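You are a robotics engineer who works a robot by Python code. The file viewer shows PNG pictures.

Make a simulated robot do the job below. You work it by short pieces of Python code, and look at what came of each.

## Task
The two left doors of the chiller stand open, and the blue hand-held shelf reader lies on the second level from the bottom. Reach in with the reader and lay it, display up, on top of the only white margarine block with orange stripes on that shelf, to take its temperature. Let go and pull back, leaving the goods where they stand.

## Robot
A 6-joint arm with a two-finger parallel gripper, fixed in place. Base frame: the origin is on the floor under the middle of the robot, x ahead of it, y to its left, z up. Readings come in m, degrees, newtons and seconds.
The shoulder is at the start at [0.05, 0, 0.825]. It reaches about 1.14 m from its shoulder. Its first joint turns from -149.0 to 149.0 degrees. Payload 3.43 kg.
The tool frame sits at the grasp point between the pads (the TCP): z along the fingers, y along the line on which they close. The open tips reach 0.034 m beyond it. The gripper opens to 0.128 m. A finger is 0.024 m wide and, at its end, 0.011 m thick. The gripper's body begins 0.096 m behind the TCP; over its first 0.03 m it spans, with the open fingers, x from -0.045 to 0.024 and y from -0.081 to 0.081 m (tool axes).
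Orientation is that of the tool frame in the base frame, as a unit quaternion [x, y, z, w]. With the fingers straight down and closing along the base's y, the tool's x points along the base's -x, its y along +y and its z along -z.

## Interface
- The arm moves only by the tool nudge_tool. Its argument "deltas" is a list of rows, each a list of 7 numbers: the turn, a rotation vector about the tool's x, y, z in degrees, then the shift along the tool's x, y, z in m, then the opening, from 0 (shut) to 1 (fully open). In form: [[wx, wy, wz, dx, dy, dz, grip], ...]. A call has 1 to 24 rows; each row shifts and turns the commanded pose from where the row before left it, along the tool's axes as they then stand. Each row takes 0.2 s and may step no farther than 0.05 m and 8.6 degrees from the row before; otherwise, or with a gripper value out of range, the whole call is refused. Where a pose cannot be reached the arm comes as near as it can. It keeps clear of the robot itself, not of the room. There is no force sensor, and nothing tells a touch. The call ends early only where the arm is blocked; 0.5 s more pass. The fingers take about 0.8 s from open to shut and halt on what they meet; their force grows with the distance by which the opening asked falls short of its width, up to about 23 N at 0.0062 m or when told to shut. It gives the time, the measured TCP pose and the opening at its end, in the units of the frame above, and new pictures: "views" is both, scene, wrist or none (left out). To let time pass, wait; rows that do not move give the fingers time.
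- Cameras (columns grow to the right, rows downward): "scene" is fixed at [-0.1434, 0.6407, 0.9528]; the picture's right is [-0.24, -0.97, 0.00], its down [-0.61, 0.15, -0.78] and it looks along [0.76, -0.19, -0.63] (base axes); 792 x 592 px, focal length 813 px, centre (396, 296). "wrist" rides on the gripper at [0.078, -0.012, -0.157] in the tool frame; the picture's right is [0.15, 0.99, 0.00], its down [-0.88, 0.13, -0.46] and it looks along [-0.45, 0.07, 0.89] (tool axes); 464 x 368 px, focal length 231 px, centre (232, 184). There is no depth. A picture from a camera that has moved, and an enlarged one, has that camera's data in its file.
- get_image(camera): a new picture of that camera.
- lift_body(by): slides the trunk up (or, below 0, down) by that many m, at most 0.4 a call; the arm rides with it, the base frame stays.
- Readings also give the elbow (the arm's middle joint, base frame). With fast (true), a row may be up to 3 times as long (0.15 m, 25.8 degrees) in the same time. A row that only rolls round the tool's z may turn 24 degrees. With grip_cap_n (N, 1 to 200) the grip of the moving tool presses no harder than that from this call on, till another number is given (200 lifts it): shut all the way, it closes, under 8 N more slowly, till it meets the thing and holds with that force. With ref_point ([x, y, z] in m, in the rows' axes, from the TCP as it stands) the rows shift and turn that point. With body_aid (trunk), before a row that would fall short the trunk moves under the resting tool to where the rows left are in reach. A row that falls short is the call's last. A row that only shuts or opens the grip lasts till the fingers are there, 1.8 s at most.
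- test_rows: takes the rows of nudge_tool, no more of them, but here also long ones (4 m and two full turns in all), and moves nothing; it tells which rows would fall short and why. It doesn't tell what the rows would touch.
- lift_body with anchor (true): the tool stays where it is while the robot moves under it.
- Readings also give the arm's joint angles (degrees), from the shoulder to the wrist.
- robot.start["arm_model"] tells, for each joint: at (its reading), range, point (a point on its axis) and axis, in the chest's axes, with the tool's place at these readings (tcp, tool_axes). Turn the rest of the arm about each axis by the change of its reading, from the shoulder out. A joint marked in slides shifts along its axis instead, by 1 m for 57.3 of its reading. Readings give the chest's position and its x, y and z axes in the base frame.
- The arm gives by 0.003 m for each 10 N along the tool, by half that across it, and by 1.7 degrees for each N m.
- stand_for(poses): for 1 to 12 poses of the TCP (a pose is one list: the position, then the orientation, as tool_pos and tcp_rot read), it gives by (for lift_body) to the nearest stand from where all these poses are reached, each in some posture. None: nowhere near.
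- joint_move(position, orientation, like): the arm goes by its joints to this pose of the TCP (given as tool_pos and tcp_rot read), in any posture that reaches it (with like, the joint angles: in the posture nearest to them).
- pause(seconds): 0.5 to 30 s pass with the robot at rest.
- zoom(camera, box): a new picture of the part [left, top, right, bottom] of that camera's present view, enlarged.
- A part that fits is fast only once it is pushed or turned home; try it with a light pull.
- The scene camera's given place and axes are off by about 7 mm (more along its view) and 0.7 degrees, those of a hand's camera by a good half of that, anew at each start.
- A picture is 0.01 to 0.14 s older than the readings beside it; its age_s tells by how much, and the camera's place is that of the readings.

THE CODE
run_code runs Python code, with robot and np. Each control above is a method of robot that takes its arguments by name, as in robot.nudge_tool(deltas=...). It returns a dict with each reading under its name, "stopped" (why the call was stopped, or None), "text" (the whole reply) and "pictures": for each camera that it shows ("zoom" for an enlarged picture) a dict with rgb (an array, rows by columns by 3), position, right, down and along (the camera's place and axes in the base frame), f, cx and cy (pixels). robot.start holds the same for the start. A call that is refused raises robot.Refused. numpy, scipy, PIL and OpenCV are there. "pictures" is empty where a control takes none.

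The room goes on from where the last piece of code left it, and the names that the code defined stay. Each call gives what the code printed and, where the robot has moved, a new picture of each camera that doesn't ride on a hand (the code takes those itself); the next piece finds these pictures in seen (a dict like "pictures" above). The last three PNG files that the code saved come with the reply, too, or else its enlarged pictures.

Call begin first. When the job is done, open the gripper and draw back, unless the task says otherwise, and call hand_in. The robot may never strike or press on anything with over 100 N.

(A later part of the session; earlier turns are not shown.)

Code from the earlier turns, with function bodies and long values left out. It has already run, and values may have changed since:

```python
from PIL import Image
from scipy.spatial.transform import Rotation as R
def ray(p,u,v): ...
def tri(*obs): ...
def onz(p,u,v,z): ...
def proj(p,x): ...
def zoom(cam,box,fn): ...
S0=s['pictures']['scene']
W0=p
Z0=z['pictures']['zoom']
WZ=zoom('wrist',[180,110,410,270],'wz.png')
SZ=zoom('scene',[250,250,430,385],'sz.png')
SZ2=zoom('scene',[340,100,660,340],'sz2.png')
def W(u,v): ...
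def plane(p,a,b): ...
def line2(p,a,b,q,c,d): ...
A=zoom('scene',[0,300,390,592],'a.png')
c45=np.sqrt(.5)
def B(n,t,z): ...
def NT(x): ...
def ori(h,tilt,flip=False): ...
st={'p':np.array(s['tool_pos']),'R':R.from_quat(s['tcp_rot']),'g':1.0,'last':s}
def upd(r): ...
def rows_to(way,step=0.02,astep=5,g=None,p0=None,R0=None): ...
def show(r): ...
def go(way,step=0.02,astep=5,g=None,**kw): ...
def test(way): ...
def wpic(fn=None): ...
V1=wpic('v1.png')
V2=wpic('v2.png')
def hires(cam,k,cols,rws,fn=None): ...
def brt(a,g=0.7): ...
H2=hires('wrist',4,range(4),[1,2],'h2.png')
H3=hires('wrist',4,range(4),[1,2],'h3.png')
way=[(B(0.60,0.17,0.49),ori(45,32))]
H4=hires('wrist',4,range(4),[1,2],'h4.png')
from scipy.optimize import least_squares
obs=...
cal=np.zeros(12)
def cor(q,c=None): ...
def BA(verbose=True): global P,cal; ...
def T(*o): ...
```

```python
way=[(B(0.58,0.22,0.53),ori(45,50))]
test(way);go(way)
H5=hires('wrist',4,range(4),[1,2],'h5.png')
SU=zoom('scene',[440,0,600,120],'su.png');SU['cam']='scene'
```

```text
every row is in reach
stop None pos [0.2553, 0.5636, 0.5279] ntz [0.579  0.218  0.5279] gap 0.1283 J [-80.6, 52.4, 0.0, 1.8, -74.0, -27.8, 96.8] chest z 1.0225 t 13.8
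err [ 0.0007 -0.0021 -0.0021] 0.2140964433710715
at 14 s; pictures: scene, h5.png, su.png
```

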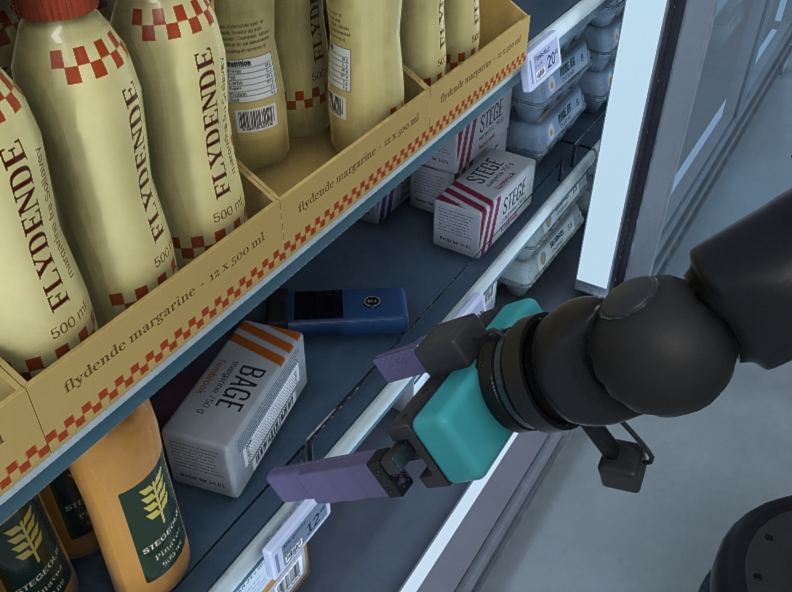

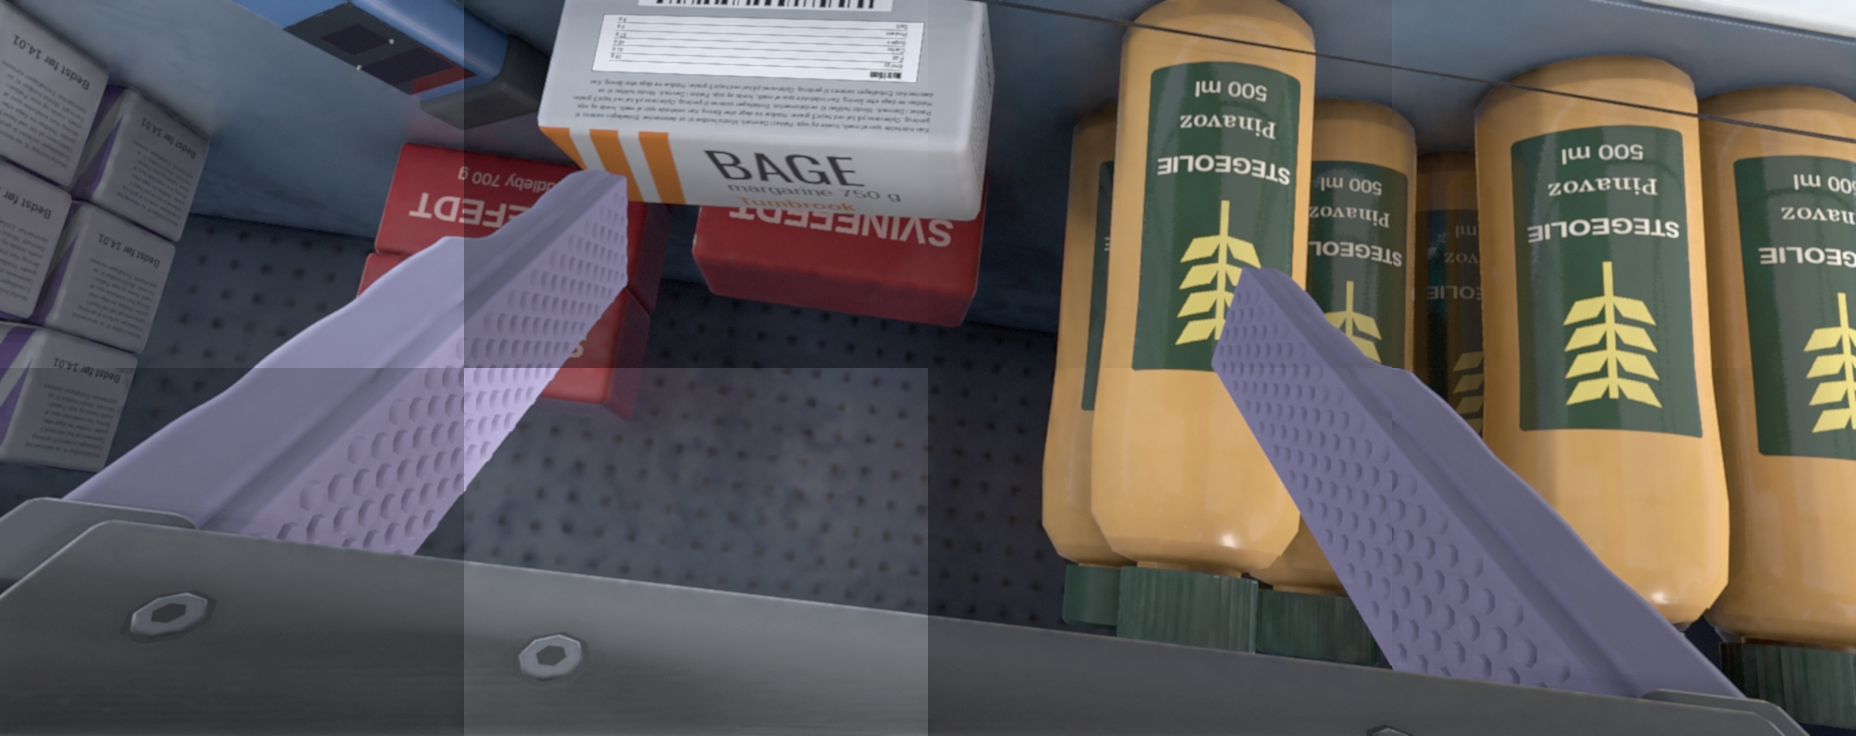

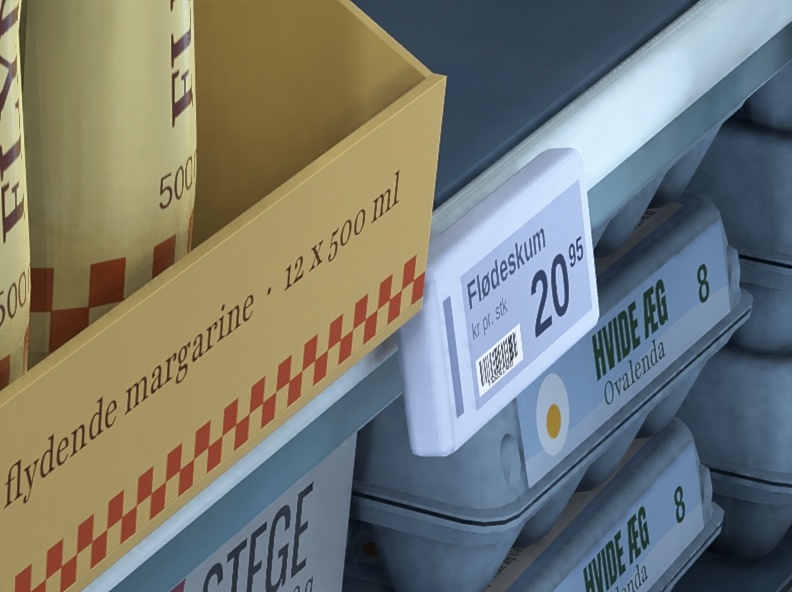

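```python
obs['stripe'].append((H5,667,132));obs['labTF'].append((H5,591,70));obs['labBF'].append((H5,603,15));obs['labTN'].append((H5,922,83));obs['labBN'].append((H5,922,21))
obs['dispFR'].append((H5,407,97));obs['dispFL'].append((H5,475,75));obs['dispNR'].append((H5,283,28))
SU['cam']='scene'
BA()
def onn(q,u,v,n):
    o,d=ray(cor(q),u,v);o=NT(o);d=NT(d);return o+d*(n-o[0])/d[0]
def ozz(q,u,v,z): return NT(onz(cor(q),u,v,z))
def L(p,a,b,q,c,d): return [NT(x) for x in line2(cor(p),a,b,cor(q),c,d)]
print('lower teal bottom',L(Z0,(385,592),(700,258),H2,(560,112),(1270,212)))
print('lower white/teal',L(Z0,(370,585),(700,232),H2,(560,135),(1270,238)))
print('upper teal bottom',L(Z0,(0,420),(465,28),WZ,(493/2,625/2),(928/2,404/2)))
for n in (0.64,0.65,0.66,0.67):
    print(n,'upper bottom',onn(Z0,0,420,n),onn(Z0,465,28,n),onn(SU,792,70,n),'W',onn(WZ,493/2,625/2,n),onn(WZ,928/2,404/2,n))
    print('   tray',onn(SU,421,312,n),onn(SU,445,76,n),onn(S0,0,492,n),'tag',onn(SU,447,297,n),onn(SU,458,418,n))
print('tag12 bar',onn(H2,1514,214,.645),onn(H2,1532,268,.648))
print('H5 limit',onn(H5,928,612,0.66))
print('bottle label corner',T((H4,1297,609),(H5,1133,367)))
print('bottle base',ozz(H4,1212,270,0.355),ozz(H4,1320,228,0.355),ozz(A,385,520,0.355))
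print('red',T((H4,738,512),(H5,693,252)),T((H4,1047,545),(H5,977,290)),T((H4,1017,591),(H5,961,326)))
print('red2',T((H3,1074,543),(H2,881,564)),T((H3,820,512),(H2,632,537),(H5,405,143)))
print('block',[ozz(H4,u,v,0.423) for u,v in [(610,364),(1079,372),(1072,462),(668,451)]])
print('reader',[ozz(H3,u,v,0.379) for u,v in [(795,305),(935,272),(1083,452),(957,478),(972,503),(1103,484)]])
print('reader',[ozz(SZ,u,v,0.379) for u,v in [(672,163),(685,300),(168,320),(172,180),(95,172)]])
print('stege',[ozz(SZ2,u,v,0.355) for u,v in [(232,352),(340,391)]])
```

```text
cal [-0.0063  0.0001  0.0049] [-0.6396 -1.1142 -0.0382] [-0.0052 -0.0039  0.0025] [ 0.1758 -0.569  -0.2978]
button [0.572  0.4867 0.3803] [ 0.7487 -0.0603  0.3803] [3.0, 0.4, 3.6, 2.5, 1.9]
dispNL [0.5516 0.5244 0.3803] [ 0.7608 -0.0192  0.3803] [1.1, 0.7, 4.4, 2.3]
dispNR [0.6022 0.5163 0.3802] [ 0.7909 -0.0608  0.3802] [3.5, 1.2, 1.8, 0.8]
dispFL [0.5592 0.5789 0.3813] [0.8048 0.0139 0.3813] [0.6, 0.7, 6.9, 2.1, 0.7]
dispFR [0.6094 0.5709 0.3827] [ 0.8346 -0.0272  0.3827] [1.5, 5.3, 2.3, 3.4]
stripe [0.44   0.6065 0.4236] [0.7399 0.1177 0.4236] [1.6, 0.7, 2.8, 1.8, 0.8]
railTa [0.37   0.592  0.3915] [0.6803 0.157  0.3915] [0.5, 0.5, 1.4, 0.3]
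railTb [0.3641 0.5982 0.3904] [0.6804 0.1655 0.3904] [0.6, 1.9, 0.9]
railBa [0.3704 0.5913 0.3533] [0.68   0.1562 0.3533] [0.8, 0.6, 1.5]
labTF [0.4677 0.5866 0.4007] [0.7456 0.0841 0.4007] [1.2, 1.2, 3.7, 4.0, 1.1]
labBF [0.4683 0.5869 0.3762] [0.7461 0.0839 0.3762] [1.6, 1.0, 3.2, 1.1, 2.4]
labTN [0.3607 0.653  0.4016] [0.7168 0.2067 0.4016] [1.6, 1.5, 2.5, 3.3, 5.8]
labBN [0.3609 0.6525 0.3778] [0.7166 0.2061 0.3778] [1.4, 1.1, 1.9, 1.7, 3.4]
yeast [0.397  0.5984 0.2122] [0.7039 0.1424 0.2122] [1.5, 1.4]
yeast2 [0.1958 0.8121 0.1968] [0.7127 0.4358 0.1968] [1.0, 0.9]
tag12 [0.2801 0.6322 0.3301] [0.6451 0.249  0.3301] [5.4, 3.3]
tag13 [0.5182 0.3949 0.3299] [ 0.6456 -0.0872  0.3299] [2.3, 2.0]
lower teal bottom [array([0.6971, 0.1679, 0.2883]), array([ 0.6655, -0.0847,  0.3235])]
lower white/teal [array([0.6984, 0.1762, 0.3018]), array([ 0.6756, -0.1034,  0.3242])]
upper teal bottom [array([0.666 , 0.3559, 0.595 ]), array([0.6492, 0.1467, 0.6152])]
0.64 upper bottom [0.64   0.3725 0.6247] [0.64   0.1592 0.6256] [ 0.64   -0.4027  0.6329] W [0.64   0.1095 0.6248] [0.64   0.1794 0.6236]
   tray [ 0.64   -0.1791  0.6476] [ 0.64   -0.1785  0.6953] [0.64  0.44  0.642] tag [ 0.64   -0.1924  0.6462] [ 0.64   -0.2064  0.6152]
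0.65 upper bottom [0.65   0.3662 0.6133] [0.65   0.1456 0.6143] [ 0.65   -0.4356  0.6218] W [0.65   0.1071 0.6151] [0.65   0.1829 0.6137]
   tray [ 0.65   -0.2043  0.637 ] [ 0.65   -0.2037  0.6863] [0.65   0.4359 0.6312] tag [ 0.65   -0.2181  0.6356] [ 0.65   -0.2326  0.6035]
0.66 upper bottom [0.66   0.3598 0.6019] [0.66   0.1319 0.6029] [ 0.66   -0.4684  0.6107] W [0.66   0.1046 0.6053] [0.66   0.1865 0.6039]
   tray [ 0.66   -0.2295  0.6264] [ 0.66   -0.2289  0.6773] [0.66   0.4318 0.6204] tag [ 0.66   -0.2438  0.625 ] [ 0.66   -0.2587  0.5918]
0.67 upper bottom [0.67   0.3534 0.5905] [0.67   0.1182 0.5916] [ 0.67   -0.5013  0.5996] W [0.67   0.1021 0.5956] [0.67   0.19   0.5941]
   tray [ 0.67   -0.2547  0.6158] [ 0.67   -0.2541  0.6684] [0.67   0.4278 0.6096] tag [ 0.67   -0.2695  0.6143] [ 0.67   -0.2849  0.5801]
tag12 bar [0.645  0.2501 0.3275] [0.648  0.2519 0.3495]
H5 limit [0.66   0.2277 0.5808]
bottle label corner (array([0.2989, 0.7135, 0.4944]), array([0.7158, 0.2932, 0.4944]), [0.0001, 0.0001])
bottle base [0.7361 0.2862 0.355 ] [0.7034 0.3137 0.355 ] [0.7096 0.2926 0.355 ]
red (array([0.545 , 0.6953, 0.4255]), array([0.877 , 0.1062, 0.4255]), [0.0001, 0.0001]) (array([0.4366, 0.7956, 0.4253]), array([0.8714, 0.2539, 0.4253]), [0.0001, 0.0001]) (array([0.4877, 0.8482, 0.4257]), array([0.9446, 0.2549, 0.4257]), [0.0, 0.0])
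red2 (array([0.6297, 0.7075, 0.3612]), array([0.9455, 0.055 , 0.3612]), [0.001, 0.001]) (array([0.7417, 0.6126, 0.3577]), array([ 0.9576, -0.0913,  0.3577]), [0.0008, 0.0012, 0.0004])
block [array([0.7527, 0.0666, 0.423 ]), array([0.7152, 0.2267, 0.423 ]), array([0.7831, 0.2425, 0.423 ]), array([0.8223, 0.0792, 0.423 ])]
reader [array([ 0.7308, -0.1041,  0.379 ]), array([ 0.7008, -0.0578,  0.379 ]), array([0.8084, 0.0221, 0.379 ]), array([ 0.8496, -0.0269,  0.379 ]), array([ 0.8746, -0.0154,  0.379 ]), array([0.8358, 0.0391, 0.379 ])]
reader [array([ 0.7338, -0.1047,  0.379 ]), array([ 0.7011, -0.0562,  0.379 ]), array([0.8092, 0.0195, 0.379 ]), array([ 0.844 , -0.0282,  0.379 ]), array([ 0.8637, -0.0202,  0.379 ])]
stege [array([ 0.7653, -0.2378,  0.355 ]), array([ 0.6994, -0.2355,  0.355 ])]
at 14 s; pictures: none, as the robot has not moved
```

```python
import cv2,itertools
def boxpts(x0,x1,y0,y1,z0,z1,d=0.006):
    g=[np.linspace(a,b,max(2,int((b-a)/d)+1)) for a,b in((x0,x1),(y0,y1),(z0,z1))]
    X=np.array(list(itertools.product(*g)))
    m=sum(((X[:,i]==g[i][0])|(X[:,i]==g[i][-1])).astype(int) for i in range(3))
    return X[m>=2]
def sph(c,r,N=200):
    i=np.arange(N)+.5;ph=np.arccos(1-2*i/N);th=np.pi*(1+5**.5)*i
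    return np.array(c)+r*np.c_[np.cos(th)*np.sin(ph),np.sin(th)*np.sin(ph),np.cos(ph)]
def cyl(r,zs):
    a=np.linspace(0,2*np.pi,40);return np.vstack([np.c_[r*np.cos(a),r*np.sin(a),np.full(40,zz)] for zz in zs])
def hand(gap):
    h=gap/2
    return {'fingL':boxpts(-.012,.012,h,h+.015,-.096,.034),'fingR':boxpts(-.012,.012,-h-.015,-h,-.096,.034),
    'body':boxpts(-.026,.026,-.081,.081,-.158,-.096),'box':boxpts(-.05,-.02,-.02,.02,-.15,-.096),
    'flange':cyl(.042,[-.16,-.18,-.2,-.22]),'wrist':sph([0,0,-.246],.047),'cam':sph([.085,-.013,-.17],.026)}
def overlay(q,pts,fn,sc=2):
    im=cv2.resize(brt(q['rgb']),None,fx=sc,fy=sc,interpolation=cv2.INTER_CUBIC);qq=cor(q)
    for X in pts:
        u,v=proj(qq,X)*sc
        if abs(u)<1e4 and abs(v)<1e4: cv2.circle(im,(int(u),int(v)),1,(0,255,0),-1)
    Image.fromarray(im).save(fn)
def spic():
    q=robot.get_image(camera='scene')['pictures']['scene'];q['cam']='scene';return q
Sx=spic()
overlay(Sx,st['p']+st['R'].apply(np.vstack(list(hand(.128).values()))),'ov.png')
OB={'upper':(0.65,1.1,-1,1,0.598,0.7),'tray':(0.635,1.1,-0.2,1,0.632,0.95),'tagU':(0.635,0.66,-0.29,-0.19,0.6,0.66),'shelf':(0.65,1.1,-1,1,0.31,0.353),'pane':(0.677,0.684,-1,1,0.35,0.392),
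'tag13':(0.638,0.66,-0.165,-0.075,0.31,0.36),'tag12':(0.638,0.66,0.17,0.26,0.31,0.36),'bottles':(0.697,1,0.283,0.6,0.35,0.6),'stege':(0.697,0.77,-0.41,-0.233,0.35,0.425),'stege2':(0.77,1.1,-0.41,-0.235,0.35,0.57),'red':(0.87,0.95,0.104,0.256,0.35,0.427),'red2':(0.945,1.02,-0.095,0.057,0.35,0.57)}
BC=np.array([0.768,0.1535]);ba=np.radians(13.3)
def sdbox(X,b):
    lo=np.array(b[0::2]);hi=np.array(b[1::2]);d=np.maximum(lo-X,X-hi)
    return (np.linalg.norm(np.maximum(d,0),axis=1)+np.minimum(d.max(1),0)).min()
def clear(p,Rr,gap,thr=0.03,extra=None):
    out=[];H=hand(gap)
    if extra is not None:H['reader']=extra
    for k,pts in H.items():
        X=p+Rr.apply(pts);X=np.c_[c45*(X[:,0]+X[:,1]),c45*(X[:,1]-X[:,0]),X[:,2]]
        for o,b in OB.items():
            d=sdbox(X,b)
            if d<thr: out.append((round(float(d),3),k,o))
        Y=X[:,:2]-BC;Y=np.c_[Y@[np.cos(ba),np.sin(ba)],Y@[-np.sin(ba),np.cos(ba)],X[:,2]]
        d=sdbox(Y,(-.036,.036,-.084,.084,.35,.4235))
        if d<thr: out.append((round(float(d),3),k,'block'))
    return sorted(out)
def hv(h): return np.array([np.cos(np.radians(h)),np.sin(np.radians(h)),0])
RC=B(0.7837,-0.031,0);RH=81.6
for tl in (50,55,60):
    zt=0.353+0.004+0.034*np.cos(np.radians(tl))+0.012*np.sin(np.radians(tl))
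    pg=RC-0.03*hv(RH)+[0,0,zt]
    print(tl,'grasp',NT(pg),clear(pg,ori(RH,tl),0.095))
    for h in (70,82,95):
        pp=B(*BC,0)-0.03*hv(h)+[0,0,zt+0.0705+0.015]
        print('   place',h,clear(pp,ori(h,tl),0.09))
```

```text
50 grasp [ 0.7596 -0.0489  0.388 ] [(0.004, 'fingL', 'shelf'), (0.004, 'fingR', 'shelf'), (0.014, 'fingL', 'pane'), (0.02, 'wrist', 'upper'), (0.021, 'wrist', 'tagU')]
   place 70 [(-0.01, 'box', 'upper'), (-0.008, 'flange', 'upper'), (0.003, 'body', 'upper'), (0.004, 'flange', 'tray'), (0.018, 'wrist', 'tray'), (0.019, 'fingL', 'block'), (0.019, 'fingR', 'block'), (0.024, 'box', 'tray')]
   place 82 [(-0.016, 'flange', 'upper'), (-0.01, 'box', 'upper'), (-0.007, 'flange', 'tray'), (-0.005, 'wrist', 'tray'), (0.003, 'body', 'upper'), (0.01, 'wrist', 'upper'), (0.019, 'fingL', 'block'), (0.019, 'fingR', 'block'), (0.024, 'box', 'tray')]
   place 95 [(-0.031, 'flange', 'upper'), (-0.027, 'wrist', 'tray'), (-0.024, 'wrist', 'upper'), (-0.015, 'flange', 'tray'), (-0.01, 'box', 'upper'), (0.003, 'body', 'upper'), (0.019, 'fingL', 'block'), (0.019, 'fingR', 'block'), (0.024, 'box', 'tray')]
55 grasp [ 0.7596 -0.0489  0.3863] [(0.004, 'fingL', 'shelf'), (0.004, 'fingR', 'shelf'), (0.01, 'fingL', 'pane'), (0.028, 'body', 'pane')]
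   place 70 [(-0.001, 'box', 'upper'), (0.003, 'flange', 'upper'), (0.014, 'body', 'upper'), (0.019, 'fingL', 'block'), (0.019, 'fingR', 'block'), (0.021, 'flange', 'tray')]
   place 82 [(-0.006, 'flange', 'upper'), (-0.001, 'box', 'upper'), (0.007, 'flange', 'tray'), (0.01, 'wrist', 'tray'), (0.014, 'body', 'upper'), (0.019, 'fingL', 'block'), (0.019, 'fingR', 'block'), (0.02, 'wrist', 'upper')]
   place 95 [(-0.02, 'flange', 'upper'), (-0.015, 'wrist', 'upper'), (-0.012, 'wrist', 'tray'), (-0.001, 'box', 'upper'), (-0.0, 'flange', 'tray'), (0.014, 'body', 'upper'), (0.019, 'fingL', 'block'), (0.019, 'fingR', 'block')]
60 grasp [ 0.7596 -0.0489  0.3844] [(0.004, 'fingL', 'shelf'), (0.004, 'fingR', 'shelf'), (0.005, 'fingL', 'pane'), (0.018, 'body', 'pane'), (0.018, 'cam', 'tag13'), (0.03, 'cam', 'shelf')]
   place 70 [(0.01, 'box', 'upper'), (0.018, 'flange', 'upper'), (0.019, 'fingL', 'block'), (0.019, 'fingR', 'block'), (0.027, 'body', 'upper')]
   place 82 [(0.007, 'flange', 'upper'), (0.01, 'box', 'upper'), (0.019, 'fingL', 'block'), (0.019, 'fingR', 'block'), (0.026, 'flange', 'tray'), (0.026, 'wrist', 'tray'), (0.027, 'body', 'upper')]
   place 95 [(-0.008, 'flange', 'upper'), (-0.006, 'wrist', 'upper'), (-0.001, 'wrist', 'tray'), (0.01, 'box', 'upper'), (0.016, 'flange', 'tray'), (0.019, 'fingL', 'block'), (0.019, 'fingR', 'block'), (0.027, 'body', 'upper')]
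at 14 s; pictures: ov.png
```

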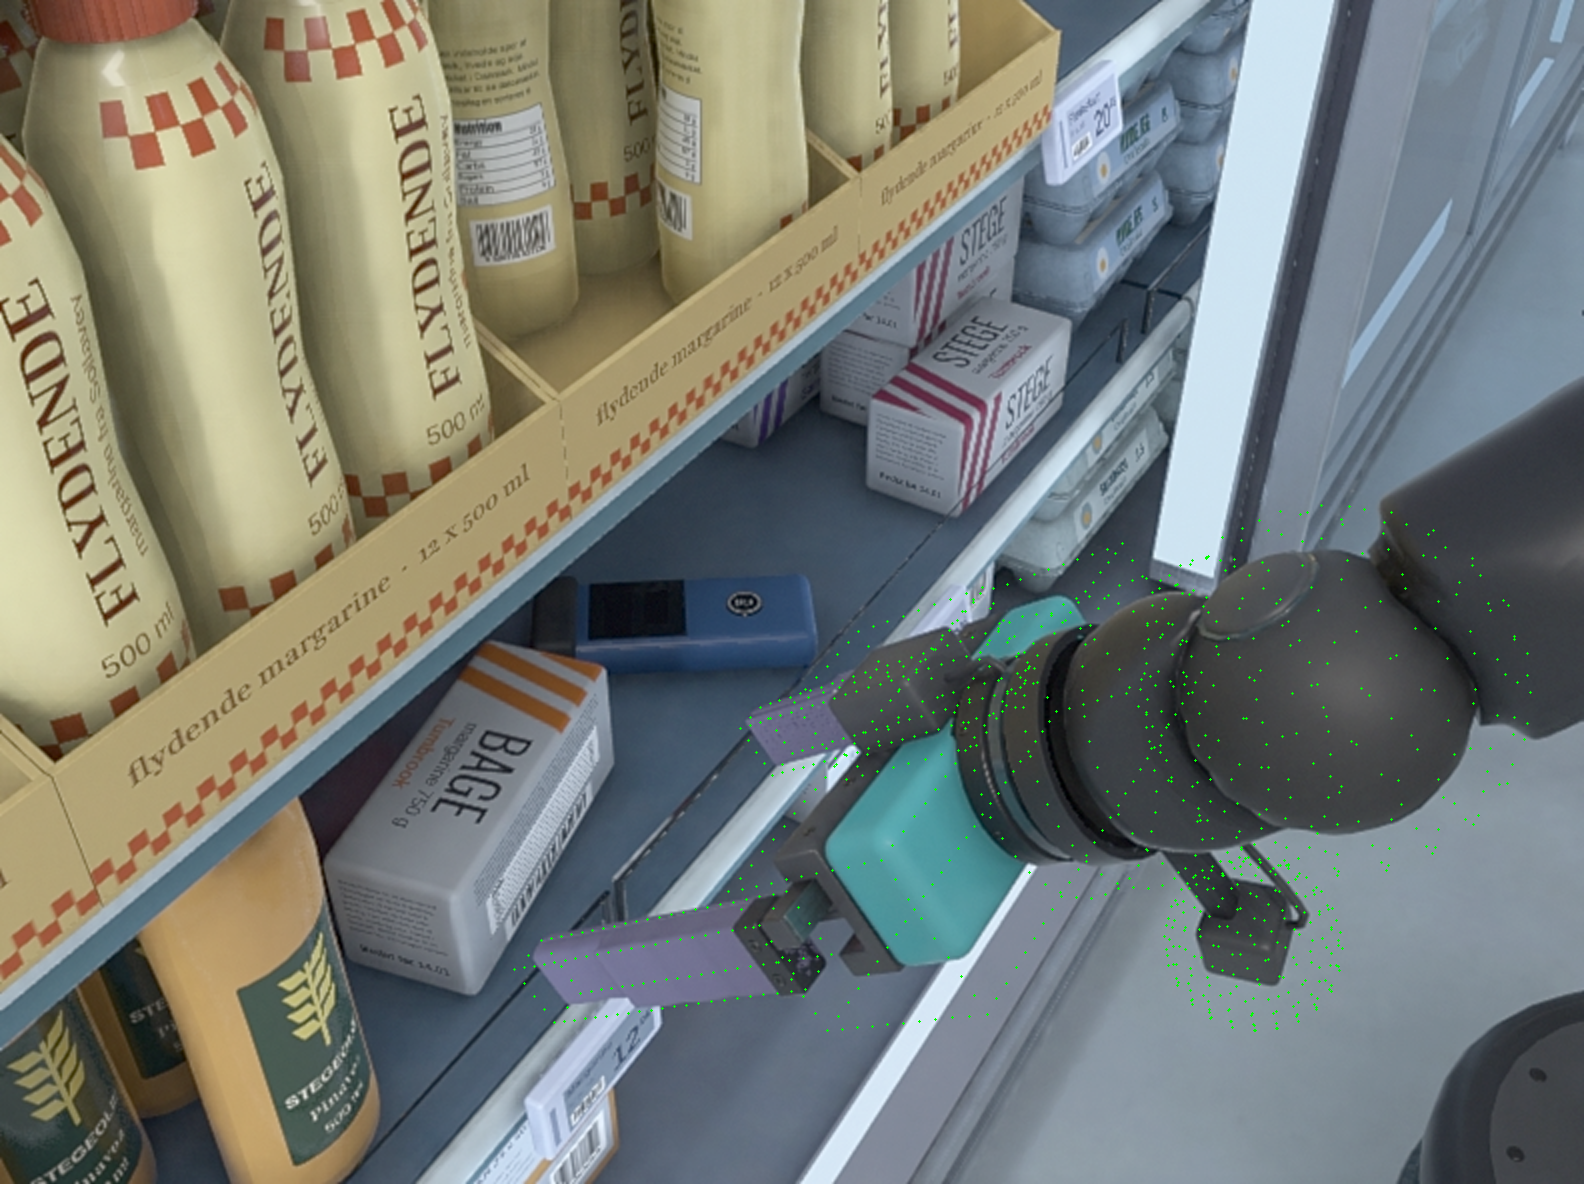

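```python
F5=zoom('scene',[250,330,490,510],'f5.png');F5['cam']='scene';F5['tp']=st['p'].copy();F5['tR']=st['R']
way=[(B(0.585,0.22,0.56),ori(45,66))]
print(clear(*way[0],.128));test(way)
```

```text
[]
every row is in reach
at 14 s; pictures: scene, f5.png
```

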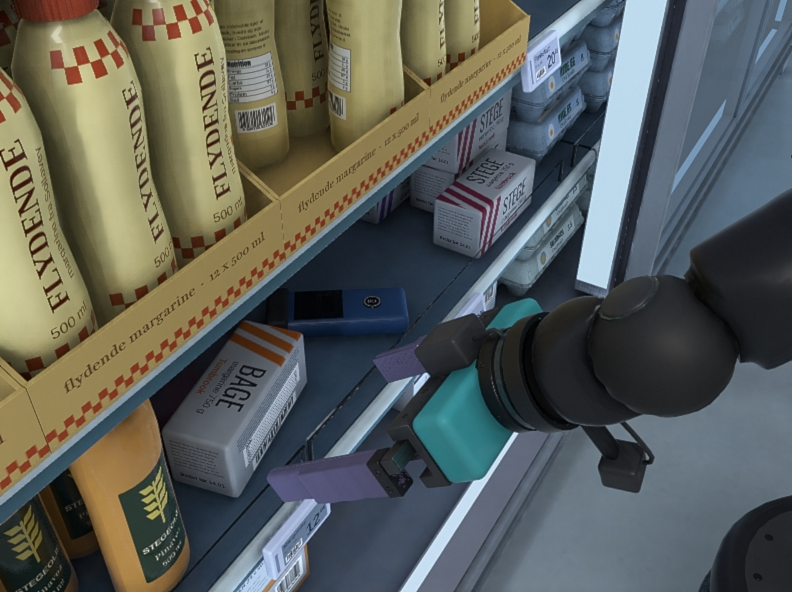

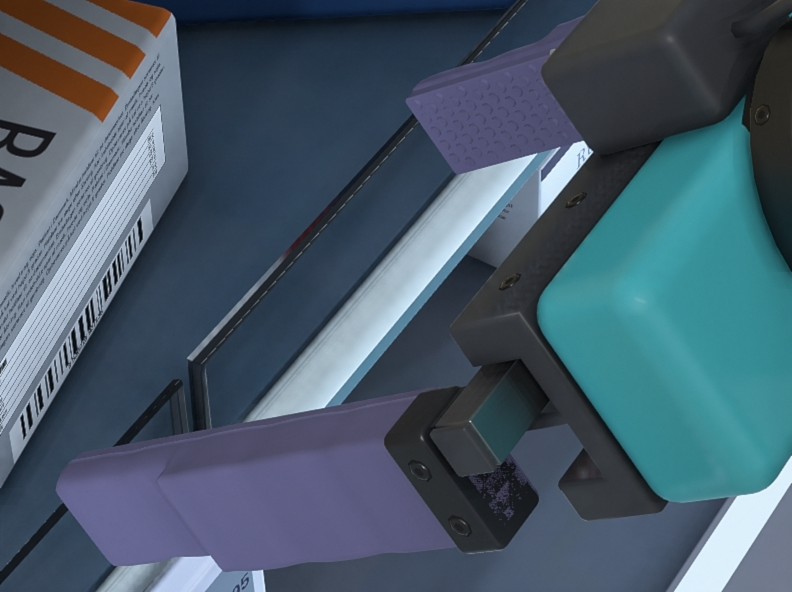

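```python
go(way)
H6=hires('wrist',4,range(4),[1,2],'h6.png')
F6=zoom('scene',[200,330,440,510],'f6.png');F6['cam']='scene';F6['tp']=st['p'].copy();F6['tR']=st['R']
```

```text
stop None pos [0.2584, 0.5669, 0.5605] ntz [0.5836 0.2181 0.5605] gap 0.1283 J [-82.8, 48.6, 0.0, 1.6, -107.2, -35.6, 128.4] chest z 1.0225 t 15.1
err [ 0.0003 -0.0023  0.0005] 0.2555806762475403
at 15 s; pictures: scene, h6.png, f6.png
```

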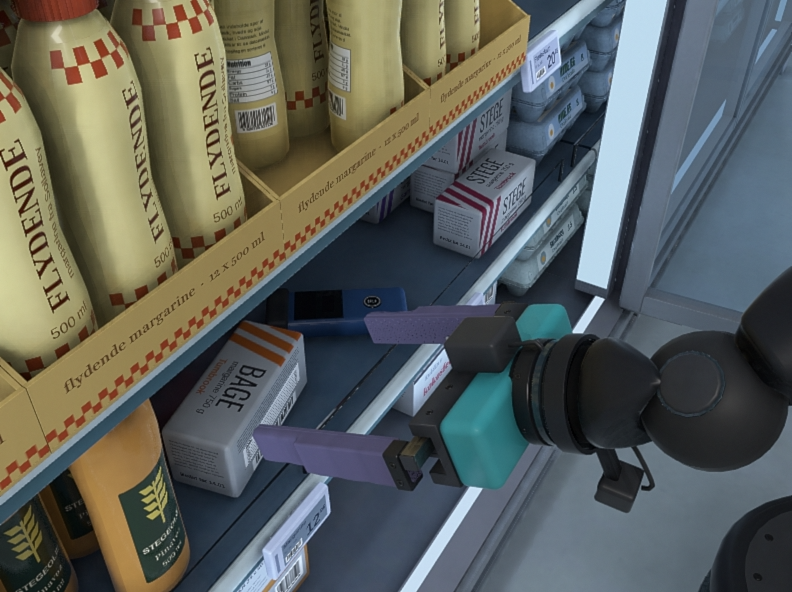

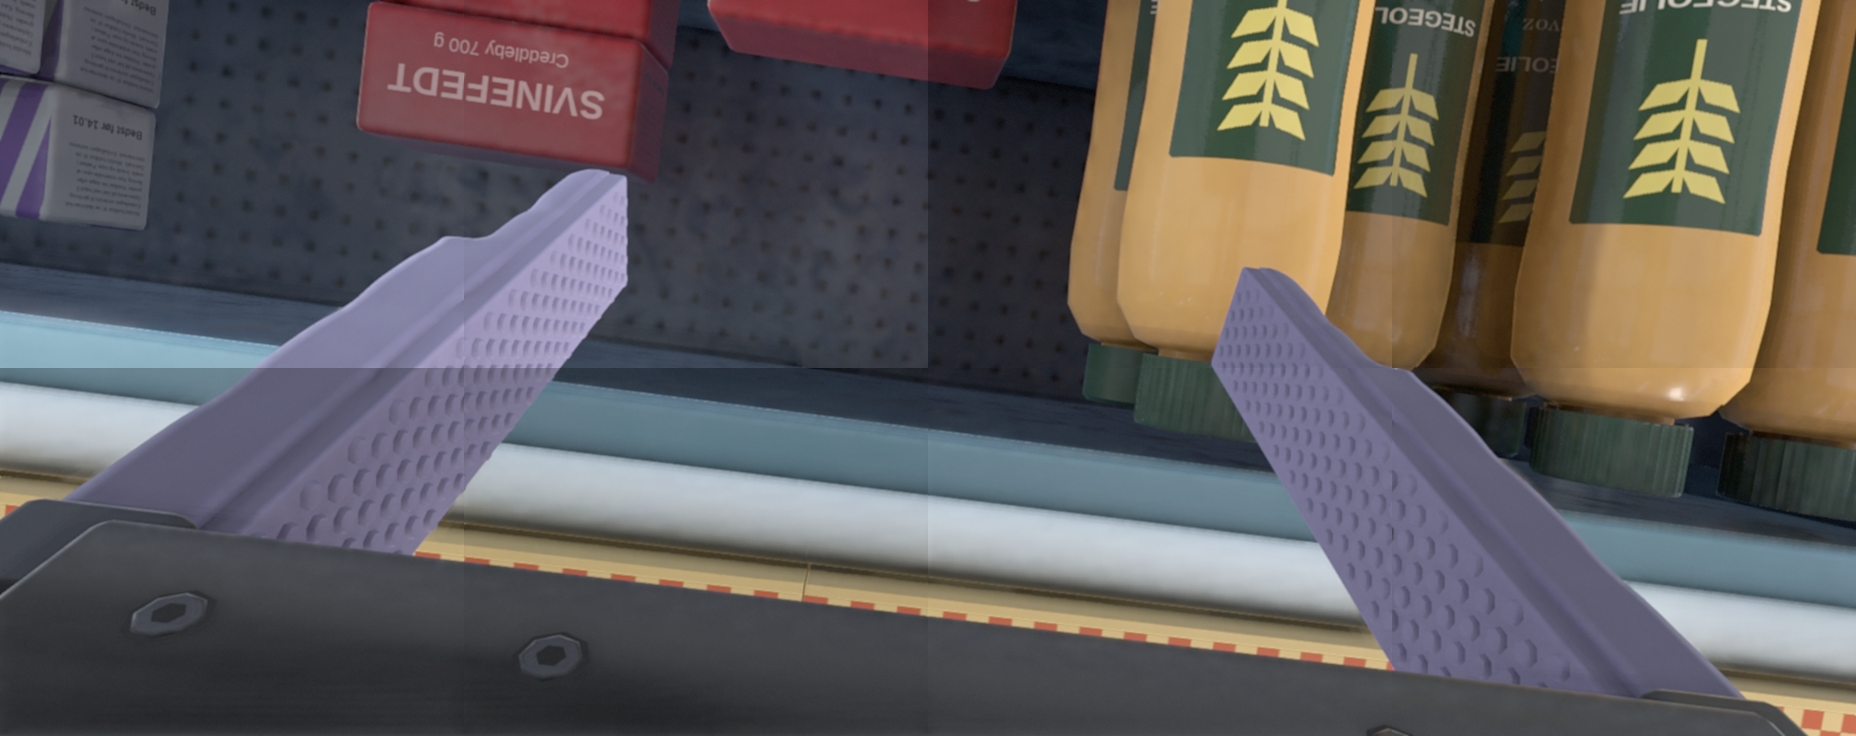

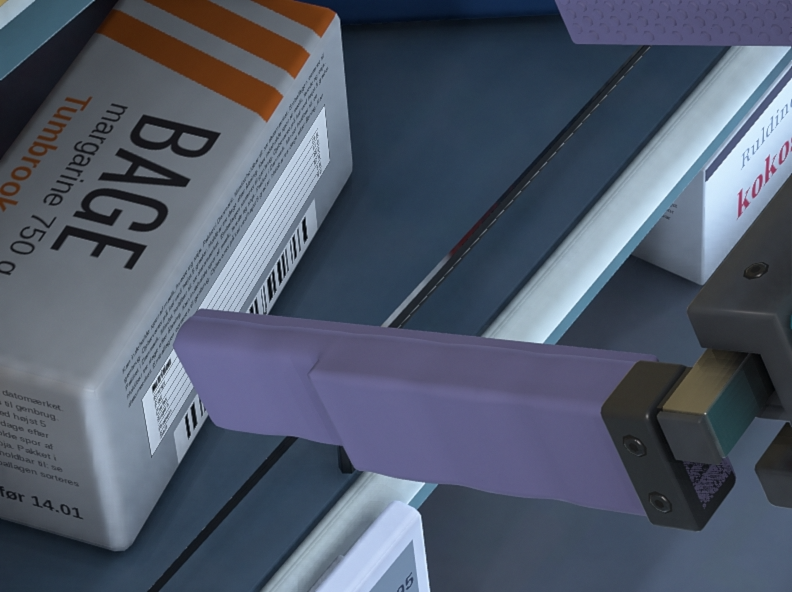

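```python
for q in (S0,Z0,SZ,SZ2): q['tp']=W0['tp'];q['tR']=W0['tR']
obs['bot']=[(H4,1297,609),(H5,1133,367),(H6,1169,155)]
obs['traygap']=[(Z0,366,62),(H6,803,601)]
tobs=[('tip',-1,-1,[(F5,406,100),(H6,626,283)]),('tip',1,-1,[(F5,457,174),(H6,625,177),(F6,573,43)]),('tip',1,1,[(H6,1241,267),(SZ,490,321)]),('tip',-1,1,[(H6,1212,360),(F6,198,309)]),
('sa',1,1,[(SZ2,94,185),(W0,861/2,577/2)]),('sb',1,1,[(SZ2,178,174),(W0,701/2,560/2)]),('sb',1,-1,[(SZ2,377,150),(H6,550,656)]),('sa',1,-1,[(SZ2,458,141),(H6,168,614)])]
def BA2():
    global cal,P,TP
    keys=[k for k in obs if k!='traygap'];t0=np.array([.011,.064,.034,.02,.055,.03,-.105])
    x0=np.concatenate([np.zeros(12),t0]+[tri(*obs[k])[0] for k in keys])
    sig=np.array([.005]*3+[np.radians(.5)]*3+[.003]*3+[np.radians(.3)]*3)
    def tp(t,k,sx,sy):
        return np.array([sx*t[0],sy*t[1],t[2]]) if k=='tip' else np.array([t[3],sy*(t[4] if k=='sa' else t[5]),t[6]])
    def f(x):
        c=x[:12];t=x[12:19];res=list(c/sig)+list((t-t0)/[.002,.0005,.0007,.01,.02,.02,.01]);cache={}
        def add(q,X,u,v):
            if id(q) not in cache: cache[id(q)]=cor(q,c)
            res.extend((proj(cache[id(q)],X)-[u,v])/q['f']/(0.001 if q['cam']=='scene' else 0.0025))
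        for i,k in enumerate(keys):
            for q,u,v in obs[k]: add(q,x[19+3*i:22+3*i],u,v)
        for k,sx,sy,oo in tobs:
            for q,u,v in oo: add(q,q['tp']+q['tR'].apply(tp(t,k,sx,sy)),u,v)
        return np.array(res)
    so=least_squares(f,x0,loss='soft_l1');cal=so.x[:12];TP=so.x[12:19]
    P={k:so.x[19+3*i:22+3*i] for i,k in enumerate(keys)}
    print('cal',cal[:3],np.degrees(cal[3:6]),cal[6:9],np.degrees(cal[9:]),TP)
    for k in keys: print(k,P[k],NT(P[k]),[round(float(np.linalg.norm(proj(cor(q),P[k])-[u,v])),1) for q,u,v in obs[k]])
    for k,sx,sy,oo in tobs: print(k,sx,sy,[np.round(proj(cor(q),q['tp']+q['tR'].apply(tp(TP,k,sx,sy)))-[u,v],1) for q,u,v in oo])
BA2()
print('upper teal bottom',L(Z0,(0,420),(465,28),H6,(560,379),(1200,465)))
print('upper white/teal',L(Z0,(0,395),(465,4),H6,(520,444),(1300,549)))
print('tray',T(*obs['traygap']))
print('block',[ozz(H4,u,v,P['stripe'][2]) for u,v in [(610,364),(1079,372),(1072,462),(668,451)]])
zr=P['dispNL'][2]-.001
print('reader',[ozz(H3,u,v,zr) for u,v in [(795,305),(935,272),(1083,452),(957,478),(972,503),(1103,484)]])
print('reader',[ozz(SZ,u,v,zr) for u,v in [(672,163),(685,300),(168,320),(172,180),(95,172)]])
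print('shelf z',T((Z0,263,567),(H4,1076,215)),T((Z0,411,322),(H4,654,213)),T((SZ,690,362),(H3,936,222),(H4,249,66)))
```

```text
cal [-0.0089 -0.0001  0.015 ] [-0.3231 -0.4784  0.1166] [-0.0074  0.0004  0.0049] [ 0.2098 -0.0133 -0.3014] [ 0.0116  0.0652  0.0347  0.0241  0.0532  0.0293 -0.1061]
button [0.5696 0.4905 0.3767] [ 0.7496 -0.056   0.3767] [2.5, 0.3, 4.0, 2.0, 1.4]
dispNL [0.5495 0.5282 0.3763] [ 0.762  -0.0151  0.3763] [1.0, 0.8, 4.5, 2.2]
dispNR [0.6001 0.52   0.3763] [ 0.792  -0.0566  0.3763] [3.8, 1.0, 1.9, 2.0]
dispFL [0.5575 0.5829 0.3772] [0.8063 0.018  0.3772] [1.5, 0.8, 7.6, 1.7, 1.8]
dispFR [0.6078 0.5751 0.3782] [ 0.8365 -0.0231  0.3782] [1.4, 6.6, 1.3, 4.6]
stripe [0.4385 0.6105 0.4202] [0.7418 0.1216 0.4202] [1.7, 0.5, 3.3, 2.3, 2.1]
railTa [0.3681 0.5959 0.3883] [0.6816 0.161  0.3883] [0.3, 1.4, 1.5, 0.3]
railTb [0.3621 0.602  0.3872] [0.6818 0.1696 0.3872] [1.2, 2.0, 0.6]
railBa [0.3682 0.5952 0.3497] [0.6812 0.1605 0.3497] [0.6, 1.0, 1.5]
labTF [0.466  0.5906 0.3972] [0.7471 0.0881 0.3972] [1.0, 1.0, 3.9, 3.7, 2.2]
labBF [0.4666 0.5909 0.3722] [0.7478 0.0879 0.3722] [1.7, 0.9, 3.0, 1.1, 4.1]
labTN [0.3592 0.6574 0.3981] [0.7189 0.2109 0.3981] [1.4, 1.9, 1.2, 3.6, 5.5]
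labBN [0.3593 0.6568 0.374 ] [0.7185 0.2104 0.374 ] [1.4, 1.7, 2.8, 1.9, 2.1]
yeast [0.3939 0.6011 0.2086] [0.7036 0.1465 0.2086] [1.7, 1.5]
yeast2 [0.1925 0.8157 0.1921] [0.7129 0.4407 0.1921] [0.8, 0.7]
tag12 [0.2779 0.6361 0.3269] [0.6462 0.2533 0.3269] [5.8, 3.5]
tag13 [0.5159 0.3984 0.3268] [ 0.6465 -0.0831  0.3268] [2.6, 2.2]
bot [0.2969 0.7157 0.4918] [0.716  0.2961 0.4918] [0.5, 1.8, 2.7]
tip -1 -1 [array([-0.2,  2.6]), array([ 0.8, -0.9])]
tip 1 -1 [array([-0.2,  1.9]), array([2.5, 0.8]), array([2.6, 0.1])]
tip 1 1 [array([1.7, 3. ]), array([-1. ,  2.2])]
tip -1 1 [array([-0.7,  5.3]), array([ 1. , -0.4])]
sa 1 1 [array([-0.2, -1.1]), array([ 0.2, -2.6])]
sb 1 1 [array([-0.5, -0.1]), array([-0.2, -3.5])]
sb 1 -1 [array([ 1. , -0.1]), array([-0.7,  4. ])]
sa 1 -1 [array([-0.8, -0.5]), array([-0.1,  2.2])]
upper teal bottom [array([0.6763, 0.3545, 0.5863]), array([0.6759, 0.114 , 0.5858])]
upper white/teal [array([0.667 , 0.3579, 0.6052]), array([0.6693, 0.122 , 0.6039])]
tray (array([0.3209, 0.6033, 0.6315]), array([0.6535, 0.1997, 0.6315]), [0.0011, 0.0011])
block [array([0.7528, 0.0713, 0.4202]), array([0.7159, 0.2306, 0.4202]), array([0.7822, 0.2459, 0.4202]), array([0.8204, 0.084 , 0.4202])]
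reader [array([ 0.7321, -0.0999,  0.3753]), array([ 0.7025, -0.0537,  0.3753]), array([0.8083, 0.0258, 0.3753]), array([ 0.8486, -0.0231,  0.3753]), array([ 0.873 , -0.0118,  0.3753]), array([0.8351, 0.0426, 0.3753])]
reader [array([ 0.7342, -0.1002,  0.3753]), array([ 0.7015, -0.0521,  0.3753]), array([0.8107, 0.0242, 0.3753]), array([ 0.8453, -0.0232,  0.3753]), array([ 0.8652, -0.0151,  0.3753])]
shelf z (array([0.3437, 0.6686, 0.3527]), array([0.7158, 0.2297, 0.3527]), [0.0001, 0.0001]) (array([0.4818, 0.5818, 0.3511]), array([0.7521, 0.0708, 0.3511]), [0.0, 0.0]) (array([0.5347, 0.4569, 0.3539]), array([ 0.7012, -0.055 ,  0.3539]), [0.0013, 0.0005, 0.001])
at 15 s; pictures: none, as the robot has not moved
```

```python
def hand(gap):
    h=gap/2
    return {'fingL':np.vstack([boxpts(-.012,.012,h,h+.011,.0,.034),boxpts(-.013,.013,h,h+.017,-.096,0.008)]),'fingR':np.vstack([boxpts(-.012,.012,-h-.011,-h,.0,.034),boxpts(-.013,.013,-h-.017,-h,-.096,0.008)]),
    'body':boxpts(-.025,.025,-.066,.066,-.15,-.098),'slide':boxpts(-.014,.014,-h-.017,h+.017,-.112,-.09),'box':boxpts(-.046,-.02,-.018,.018,-.142,-.1),
    'flange':cyl(.036,[-.15,-.165,-.18,-.2,-.22]),'wrist':sph([0,0,-.246],.04),'cam':sph([.083,-.013,-.167],.022)}
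Sx=spic()
overlay(Sx,st['p']+st['R'].apply(np.vstack(list(hand(.128).values()))),'ov.png')
ZS=0.350;ZB=0.4202
OB.update({'upper':(0.672,1.1,-1,1,0.585,0.7),'upper2':(0.661,1.1,-1,1,0.602,0.7),'tray':(0.648,1.1,-0.22,1,0.628,0.95),'tagU':(0.64,0.67,-0.31,-0.2,0.595,0.65),'shelf':(0.658,1.1,-1,1,0.305,ZS),'pane':(0.678,0.685,-1,1,0.35,0.389),
'tag13':(0.64,0.66,-0.16,-0.07,0.31,0.357),'tag12':(0.64,0.66,0.175,0.265,0.31,0.357),'bottles':(0.697,1,0.287,0.6,0.35,0.6),'red':(0.871,0.95,0.108,0.26,0.35,0.423)})
BC=np.array([0.7678,0.158]);RC=B(0.7845,-0.027,0)
def clear(p,Rr,gap,thr=0.025,extra=None):
    out=[];H=hand(gap)
    if extra is not None:H['reader']=extra
    for k,pts in H.items():
        X=p+Rr.apply(pts);X=np.c_[c45*(X[:,0]+X[:,1]),c45*(X[:,1]-X[:,0]),X[:,2]]
        for o,b in OB.items():
            d=sdbox(X,b)
            if d<thr: out.append((round(float(d),3),k,o))
        Y=X[:,:2]-BC;Y=np.c_[Y@[np.cos(ba),np.sin(ba)],Y@[-np.sin(ba),np.cos(ba)],X[:,2]]
        d=sdbox(Y,(-.036,.036,-.084,.084,.35,ZB))
        if d<thr: out.append((round(float(d),3),k,'block'))
    return sorted(out)
for back in (0.03,0.04):
  for tl in (54,58,62):
    zt=ZS+0.004+0.034*np.cos(np.radians(tl))+0.012*np.sin(np.radians(tl))
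    pg=RC-back*hv(RH)+[0,0,zt]
    print(back,tl,'grasp',NT(pg),clear(pg,ori(RH,tl),0.085))
    for h in (60,72,82):
        pp=B(*BC,0)-back*hv(h)+[0,0,zt+0.0702+0.012]
        print('   place',h,[c for c in clear(pp,ori(h,tl),0.09) if c[2]!='block'])
```

```text
0.03 54 grasp [ 0.7604 -0.0449  0.3837] [(0.004, 'fingL', 'shelf'), (0.004, 'fingR', 'shelf'), (0.011, 'fingL', 'pane')]
   place 60 [(0.007, 'box', 'upper'), (0.016, 'box', 'upper2'), (0.02, 'body', 'upper')]
   place 72 [(0.001, 'box', 'upper'), (0.011, 'body', 'upper'), (0.015, 'box', 'upper2'), (0.016, 'flange', 'upper'), (0.02, 'flange', 'upper2')]
   place 82 [(-0.002, 'box', 'upper'), (0.004, 'flange', 'upper'), (0.009, 'flange', 'upper2'), (0.011, 'body', 'upper'), (0.015, 'box', 'upper2'), (0.02, 'flange', 'tray')]
0.03 58 grasp [ 0.7604 -0.0449  0.3822] [(0.004, 'fingL', 'shelf'), (0.004, 'fingR', 'shelf'), (0.007, 'fingL', 'pane'), (0.024, 'body', 'pane')]
   place 60 [(0.017, 'box', 'upper')]
   place 72 [(0.01, 'box', 'upper'), (0.02, 'body', 'upper'), (0.023, 'box', 'upper2')]
   place 82 [(0.006, 'box', 'upper'), (0.015, 'flange', 'upper'), (0.02, 'body', 'upper'), (0.022, 'flange', 'upper2'), (0.023, 'box', 'upper2')]
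0.03 62 grasp [ 0.7604 -0.0449  0.3806] [(0.003, 'fingL', 'pane'), (0.004, 'fingL', 'shelf'), (0.004, 'fingR', 'shelf'), (0.015, 'body', 'pane'), (0.015, 'cam', 'tag13'), (0.021, 'slide', 'pane')]
   place 60 []
   place 72 [(0.021, 'box', 'upper')]
   place 82 [(0.015, 'box', 'upper')]
0.04 54 grasp [ 0.7524 -0.0508  0.3837] [(0.004, 'fingL', 'shelf'), (0.004, 'fingR', 'shelf'), (0.006, 'fingL', 'pane')]
   place 60 [(0.013, 'box', 'upper'), (0.02, 'box', 'upper2')]
   place 72 [(0.006, 'box', 'upper'), (0.012, 'body', 'upper'), (0.015, 'box', 'upper2'), (0.024, 'flange', 'upper'), (0.025, 'flange', 'upper2')]
   place 82 [(-0.002, 'box', 'upper'), (0.01, 'flange', 'upper'), (0.011, 'body', 'upper'), (0.015, 'box', 'upper2'), (0.015, 'flange', 'upper2'), (0.025, 'flange', 'tray')]
0.04 58 grasp [ 0.7524 -0.0508  0.3822] [(0.003, 'fingL', 'pane'), (0.004, 'fingL', 'shelf'), (0.004, 'fingR', 'shelf'), (0.024, 'body', 'pane')]
   place 60 [(0.022, 'box', 'upper')]
   place 72 [(0.015, 'box', 'upper'), (0.023, 'body', 'upper'), (0.024, 'box', 'upper2')]
   place 82 [(0.007, 'box', 'upper'), (0.02, 'body', 'upper'), (0.02, 'flange', 'upper'), (0.023, 'box', 'upper2')]
0.04 62 grasp [ 0.7524 -0.0508  0.3806] [(-0.001, 'fingL', 'pane'), (0.004, 'fingL', 'shelf'), (0.004, 'fingR', 'shelf'), (0.015, 'body', 'pane'), (0.021, 'cam', 'tag13'), (0.021, 'slide', 'pane')]
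   place 60 []
   place 72 []
   place 82 [(0.017, 'box', 'upper')]
at 15 s; pictures: ov.png
```

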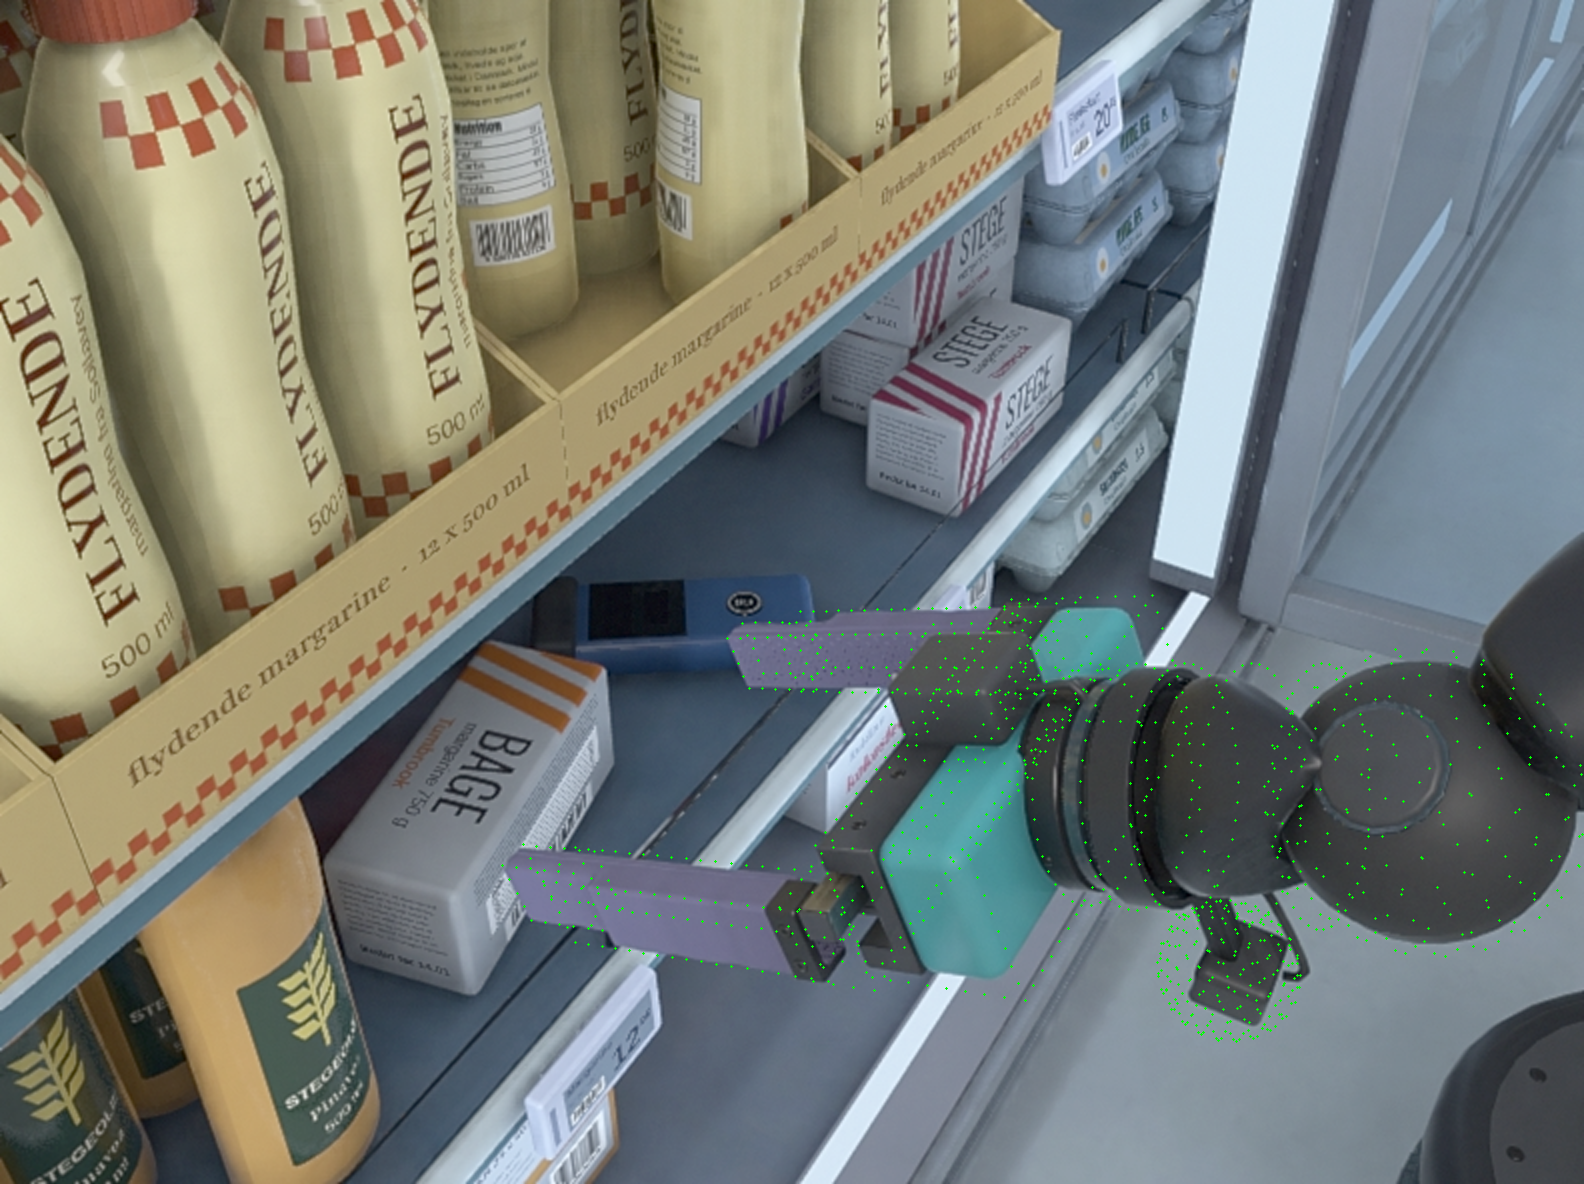

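```python
def ik(p,Rr,zs,flip=False):
    w=p-0.246*Rr.apply([0,0,1])-np.array([0.05,0.0013,zs]);d=np.linalg.norm(w);a=w/d
    hd=np.arctan2(a[1],a[0]);el=np.arcsin(a[2])
    ax=np.array([np.sin(hd),-np.cos(hd),0])
    F=np.column_stack([np.cross(ax,a),ax,a])
    e=R.from_matrix(F.T@Rr.as_matrix()).as_euler('ZYZ',degrees=True)
    wr=lambda x:(x+180)%360-180
    if flip: j=[e[0],e[1],wr(e[2]+180)]
    else: j=[wr(e[0]+180),-e[1],e[2]]
    return np.round([-np.degrees(hd),90+np.degrees(el),(d-0.522)*57.3]+j,1)
print(ik(st['p'],st['R'],1.0235),st['last']['joint angles'])
TL=58;BK=0.028
zt=ZS+0.0045+0.034*np.cos(np.radians(TL))+0.012*np.sin(np.radians(TL))
pg=RC-BK*hv(RH)+[0,0,zt];Rg=ori(RH,TL)
PH=64
pp=B(*BC,0)-BK*hv(PH)+[0,0,zt+ZB-ZS];Rp=ori(PH,TL)
up=np.array([0,0,1.])
key={'prepre':(pg+0.05*up-0.13*hv(RH),Rg),'pre':(pg+0.05*up,Rg),'grasp':(pg,Rg),'turn':(B(0.768,-0.02,0)-BK*hv(PH)+(zt+0.05)*up,Rp),'mid':(B(0.768,0.07,0)-BK*hv(PH)+(zt+0.082)*up,Rp),'place':(pp,Rp),'out':(pp-0.14*hv(PH)+0.015*up,Rp)}
for zs,fl in((1.0235,False),(1.12,True),(0.85,False)):
    print(zs,fl)
    for k,(a,b) in key.items(): print('  ',k,ik(a,b,zs,fl))
```

```text
[ -82.9   48.5    1.4 -107.3  -35.8  128.6] [-82.8, 48.6, 0.0, 1.6, -107.2, -35.6, 128.4]
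1.0235 False
   prepre [ -20.1   47.4    9.1   81.1  -49.  -121. ]
   pre [ -31.5   51.3   12.3   83.6  -40.9 -113.9]
   grasp [ -31.5   48.4   14.1   87.   -40.6 -118.4]
   turn [ -38.    48.     9.5  107.3  -22.9 -123.2]
   mid [ -48.1   49.9    8.2  117.3  -15.2 -126.7]
   place [ -57.8   49.8    9.2  146.8   -9.6 -150.4]
   out [ -55.5   41.9    2.8  155.2  -17.3 -160.7]
1.12 True
   prepre [-20.1  42.   13.  -94.1  48.4  51.8]
   pre [-31.5  45.9  15.9 -90.1  40.6  57.8]
   grasp [-31.5  43.4  18.  -87.2  40.6  54. ]
   turn [-38.   42.6  13.4 -61.4  25.1  44.5]
   mid [-48.1  44.1  12.  -47.   18.5  36.9]
   place [-57.8  44.1  12.9 -21.2  14.7  17.3]
   out [-55.5  36.2   7.1 -18.9  22.6  13.1]
0.85 False
   prepre [ -20.1   60.2    3.2   70.9  -52.1 -104.9]
   pre [-31.5  63.4   6.9  70.5 -43.6 -96.2]
   grasp [ -31.5   59.6    8.2   74.4  -42.5 -101.6]
   turn [-38.   60.7   3.7  76.5 -22.5 -89.9]
   mid [-48.1  63.4   2.7  65.  -14.9 -72.8]
   place [-57.8  62.9   3.6  46.4  -7.3 -49.4]
   out [ -55.5   56.6   -3.7   98.8   -7.3 -103.4]
at 15 s; pictures: none, as the robot has not moved
```

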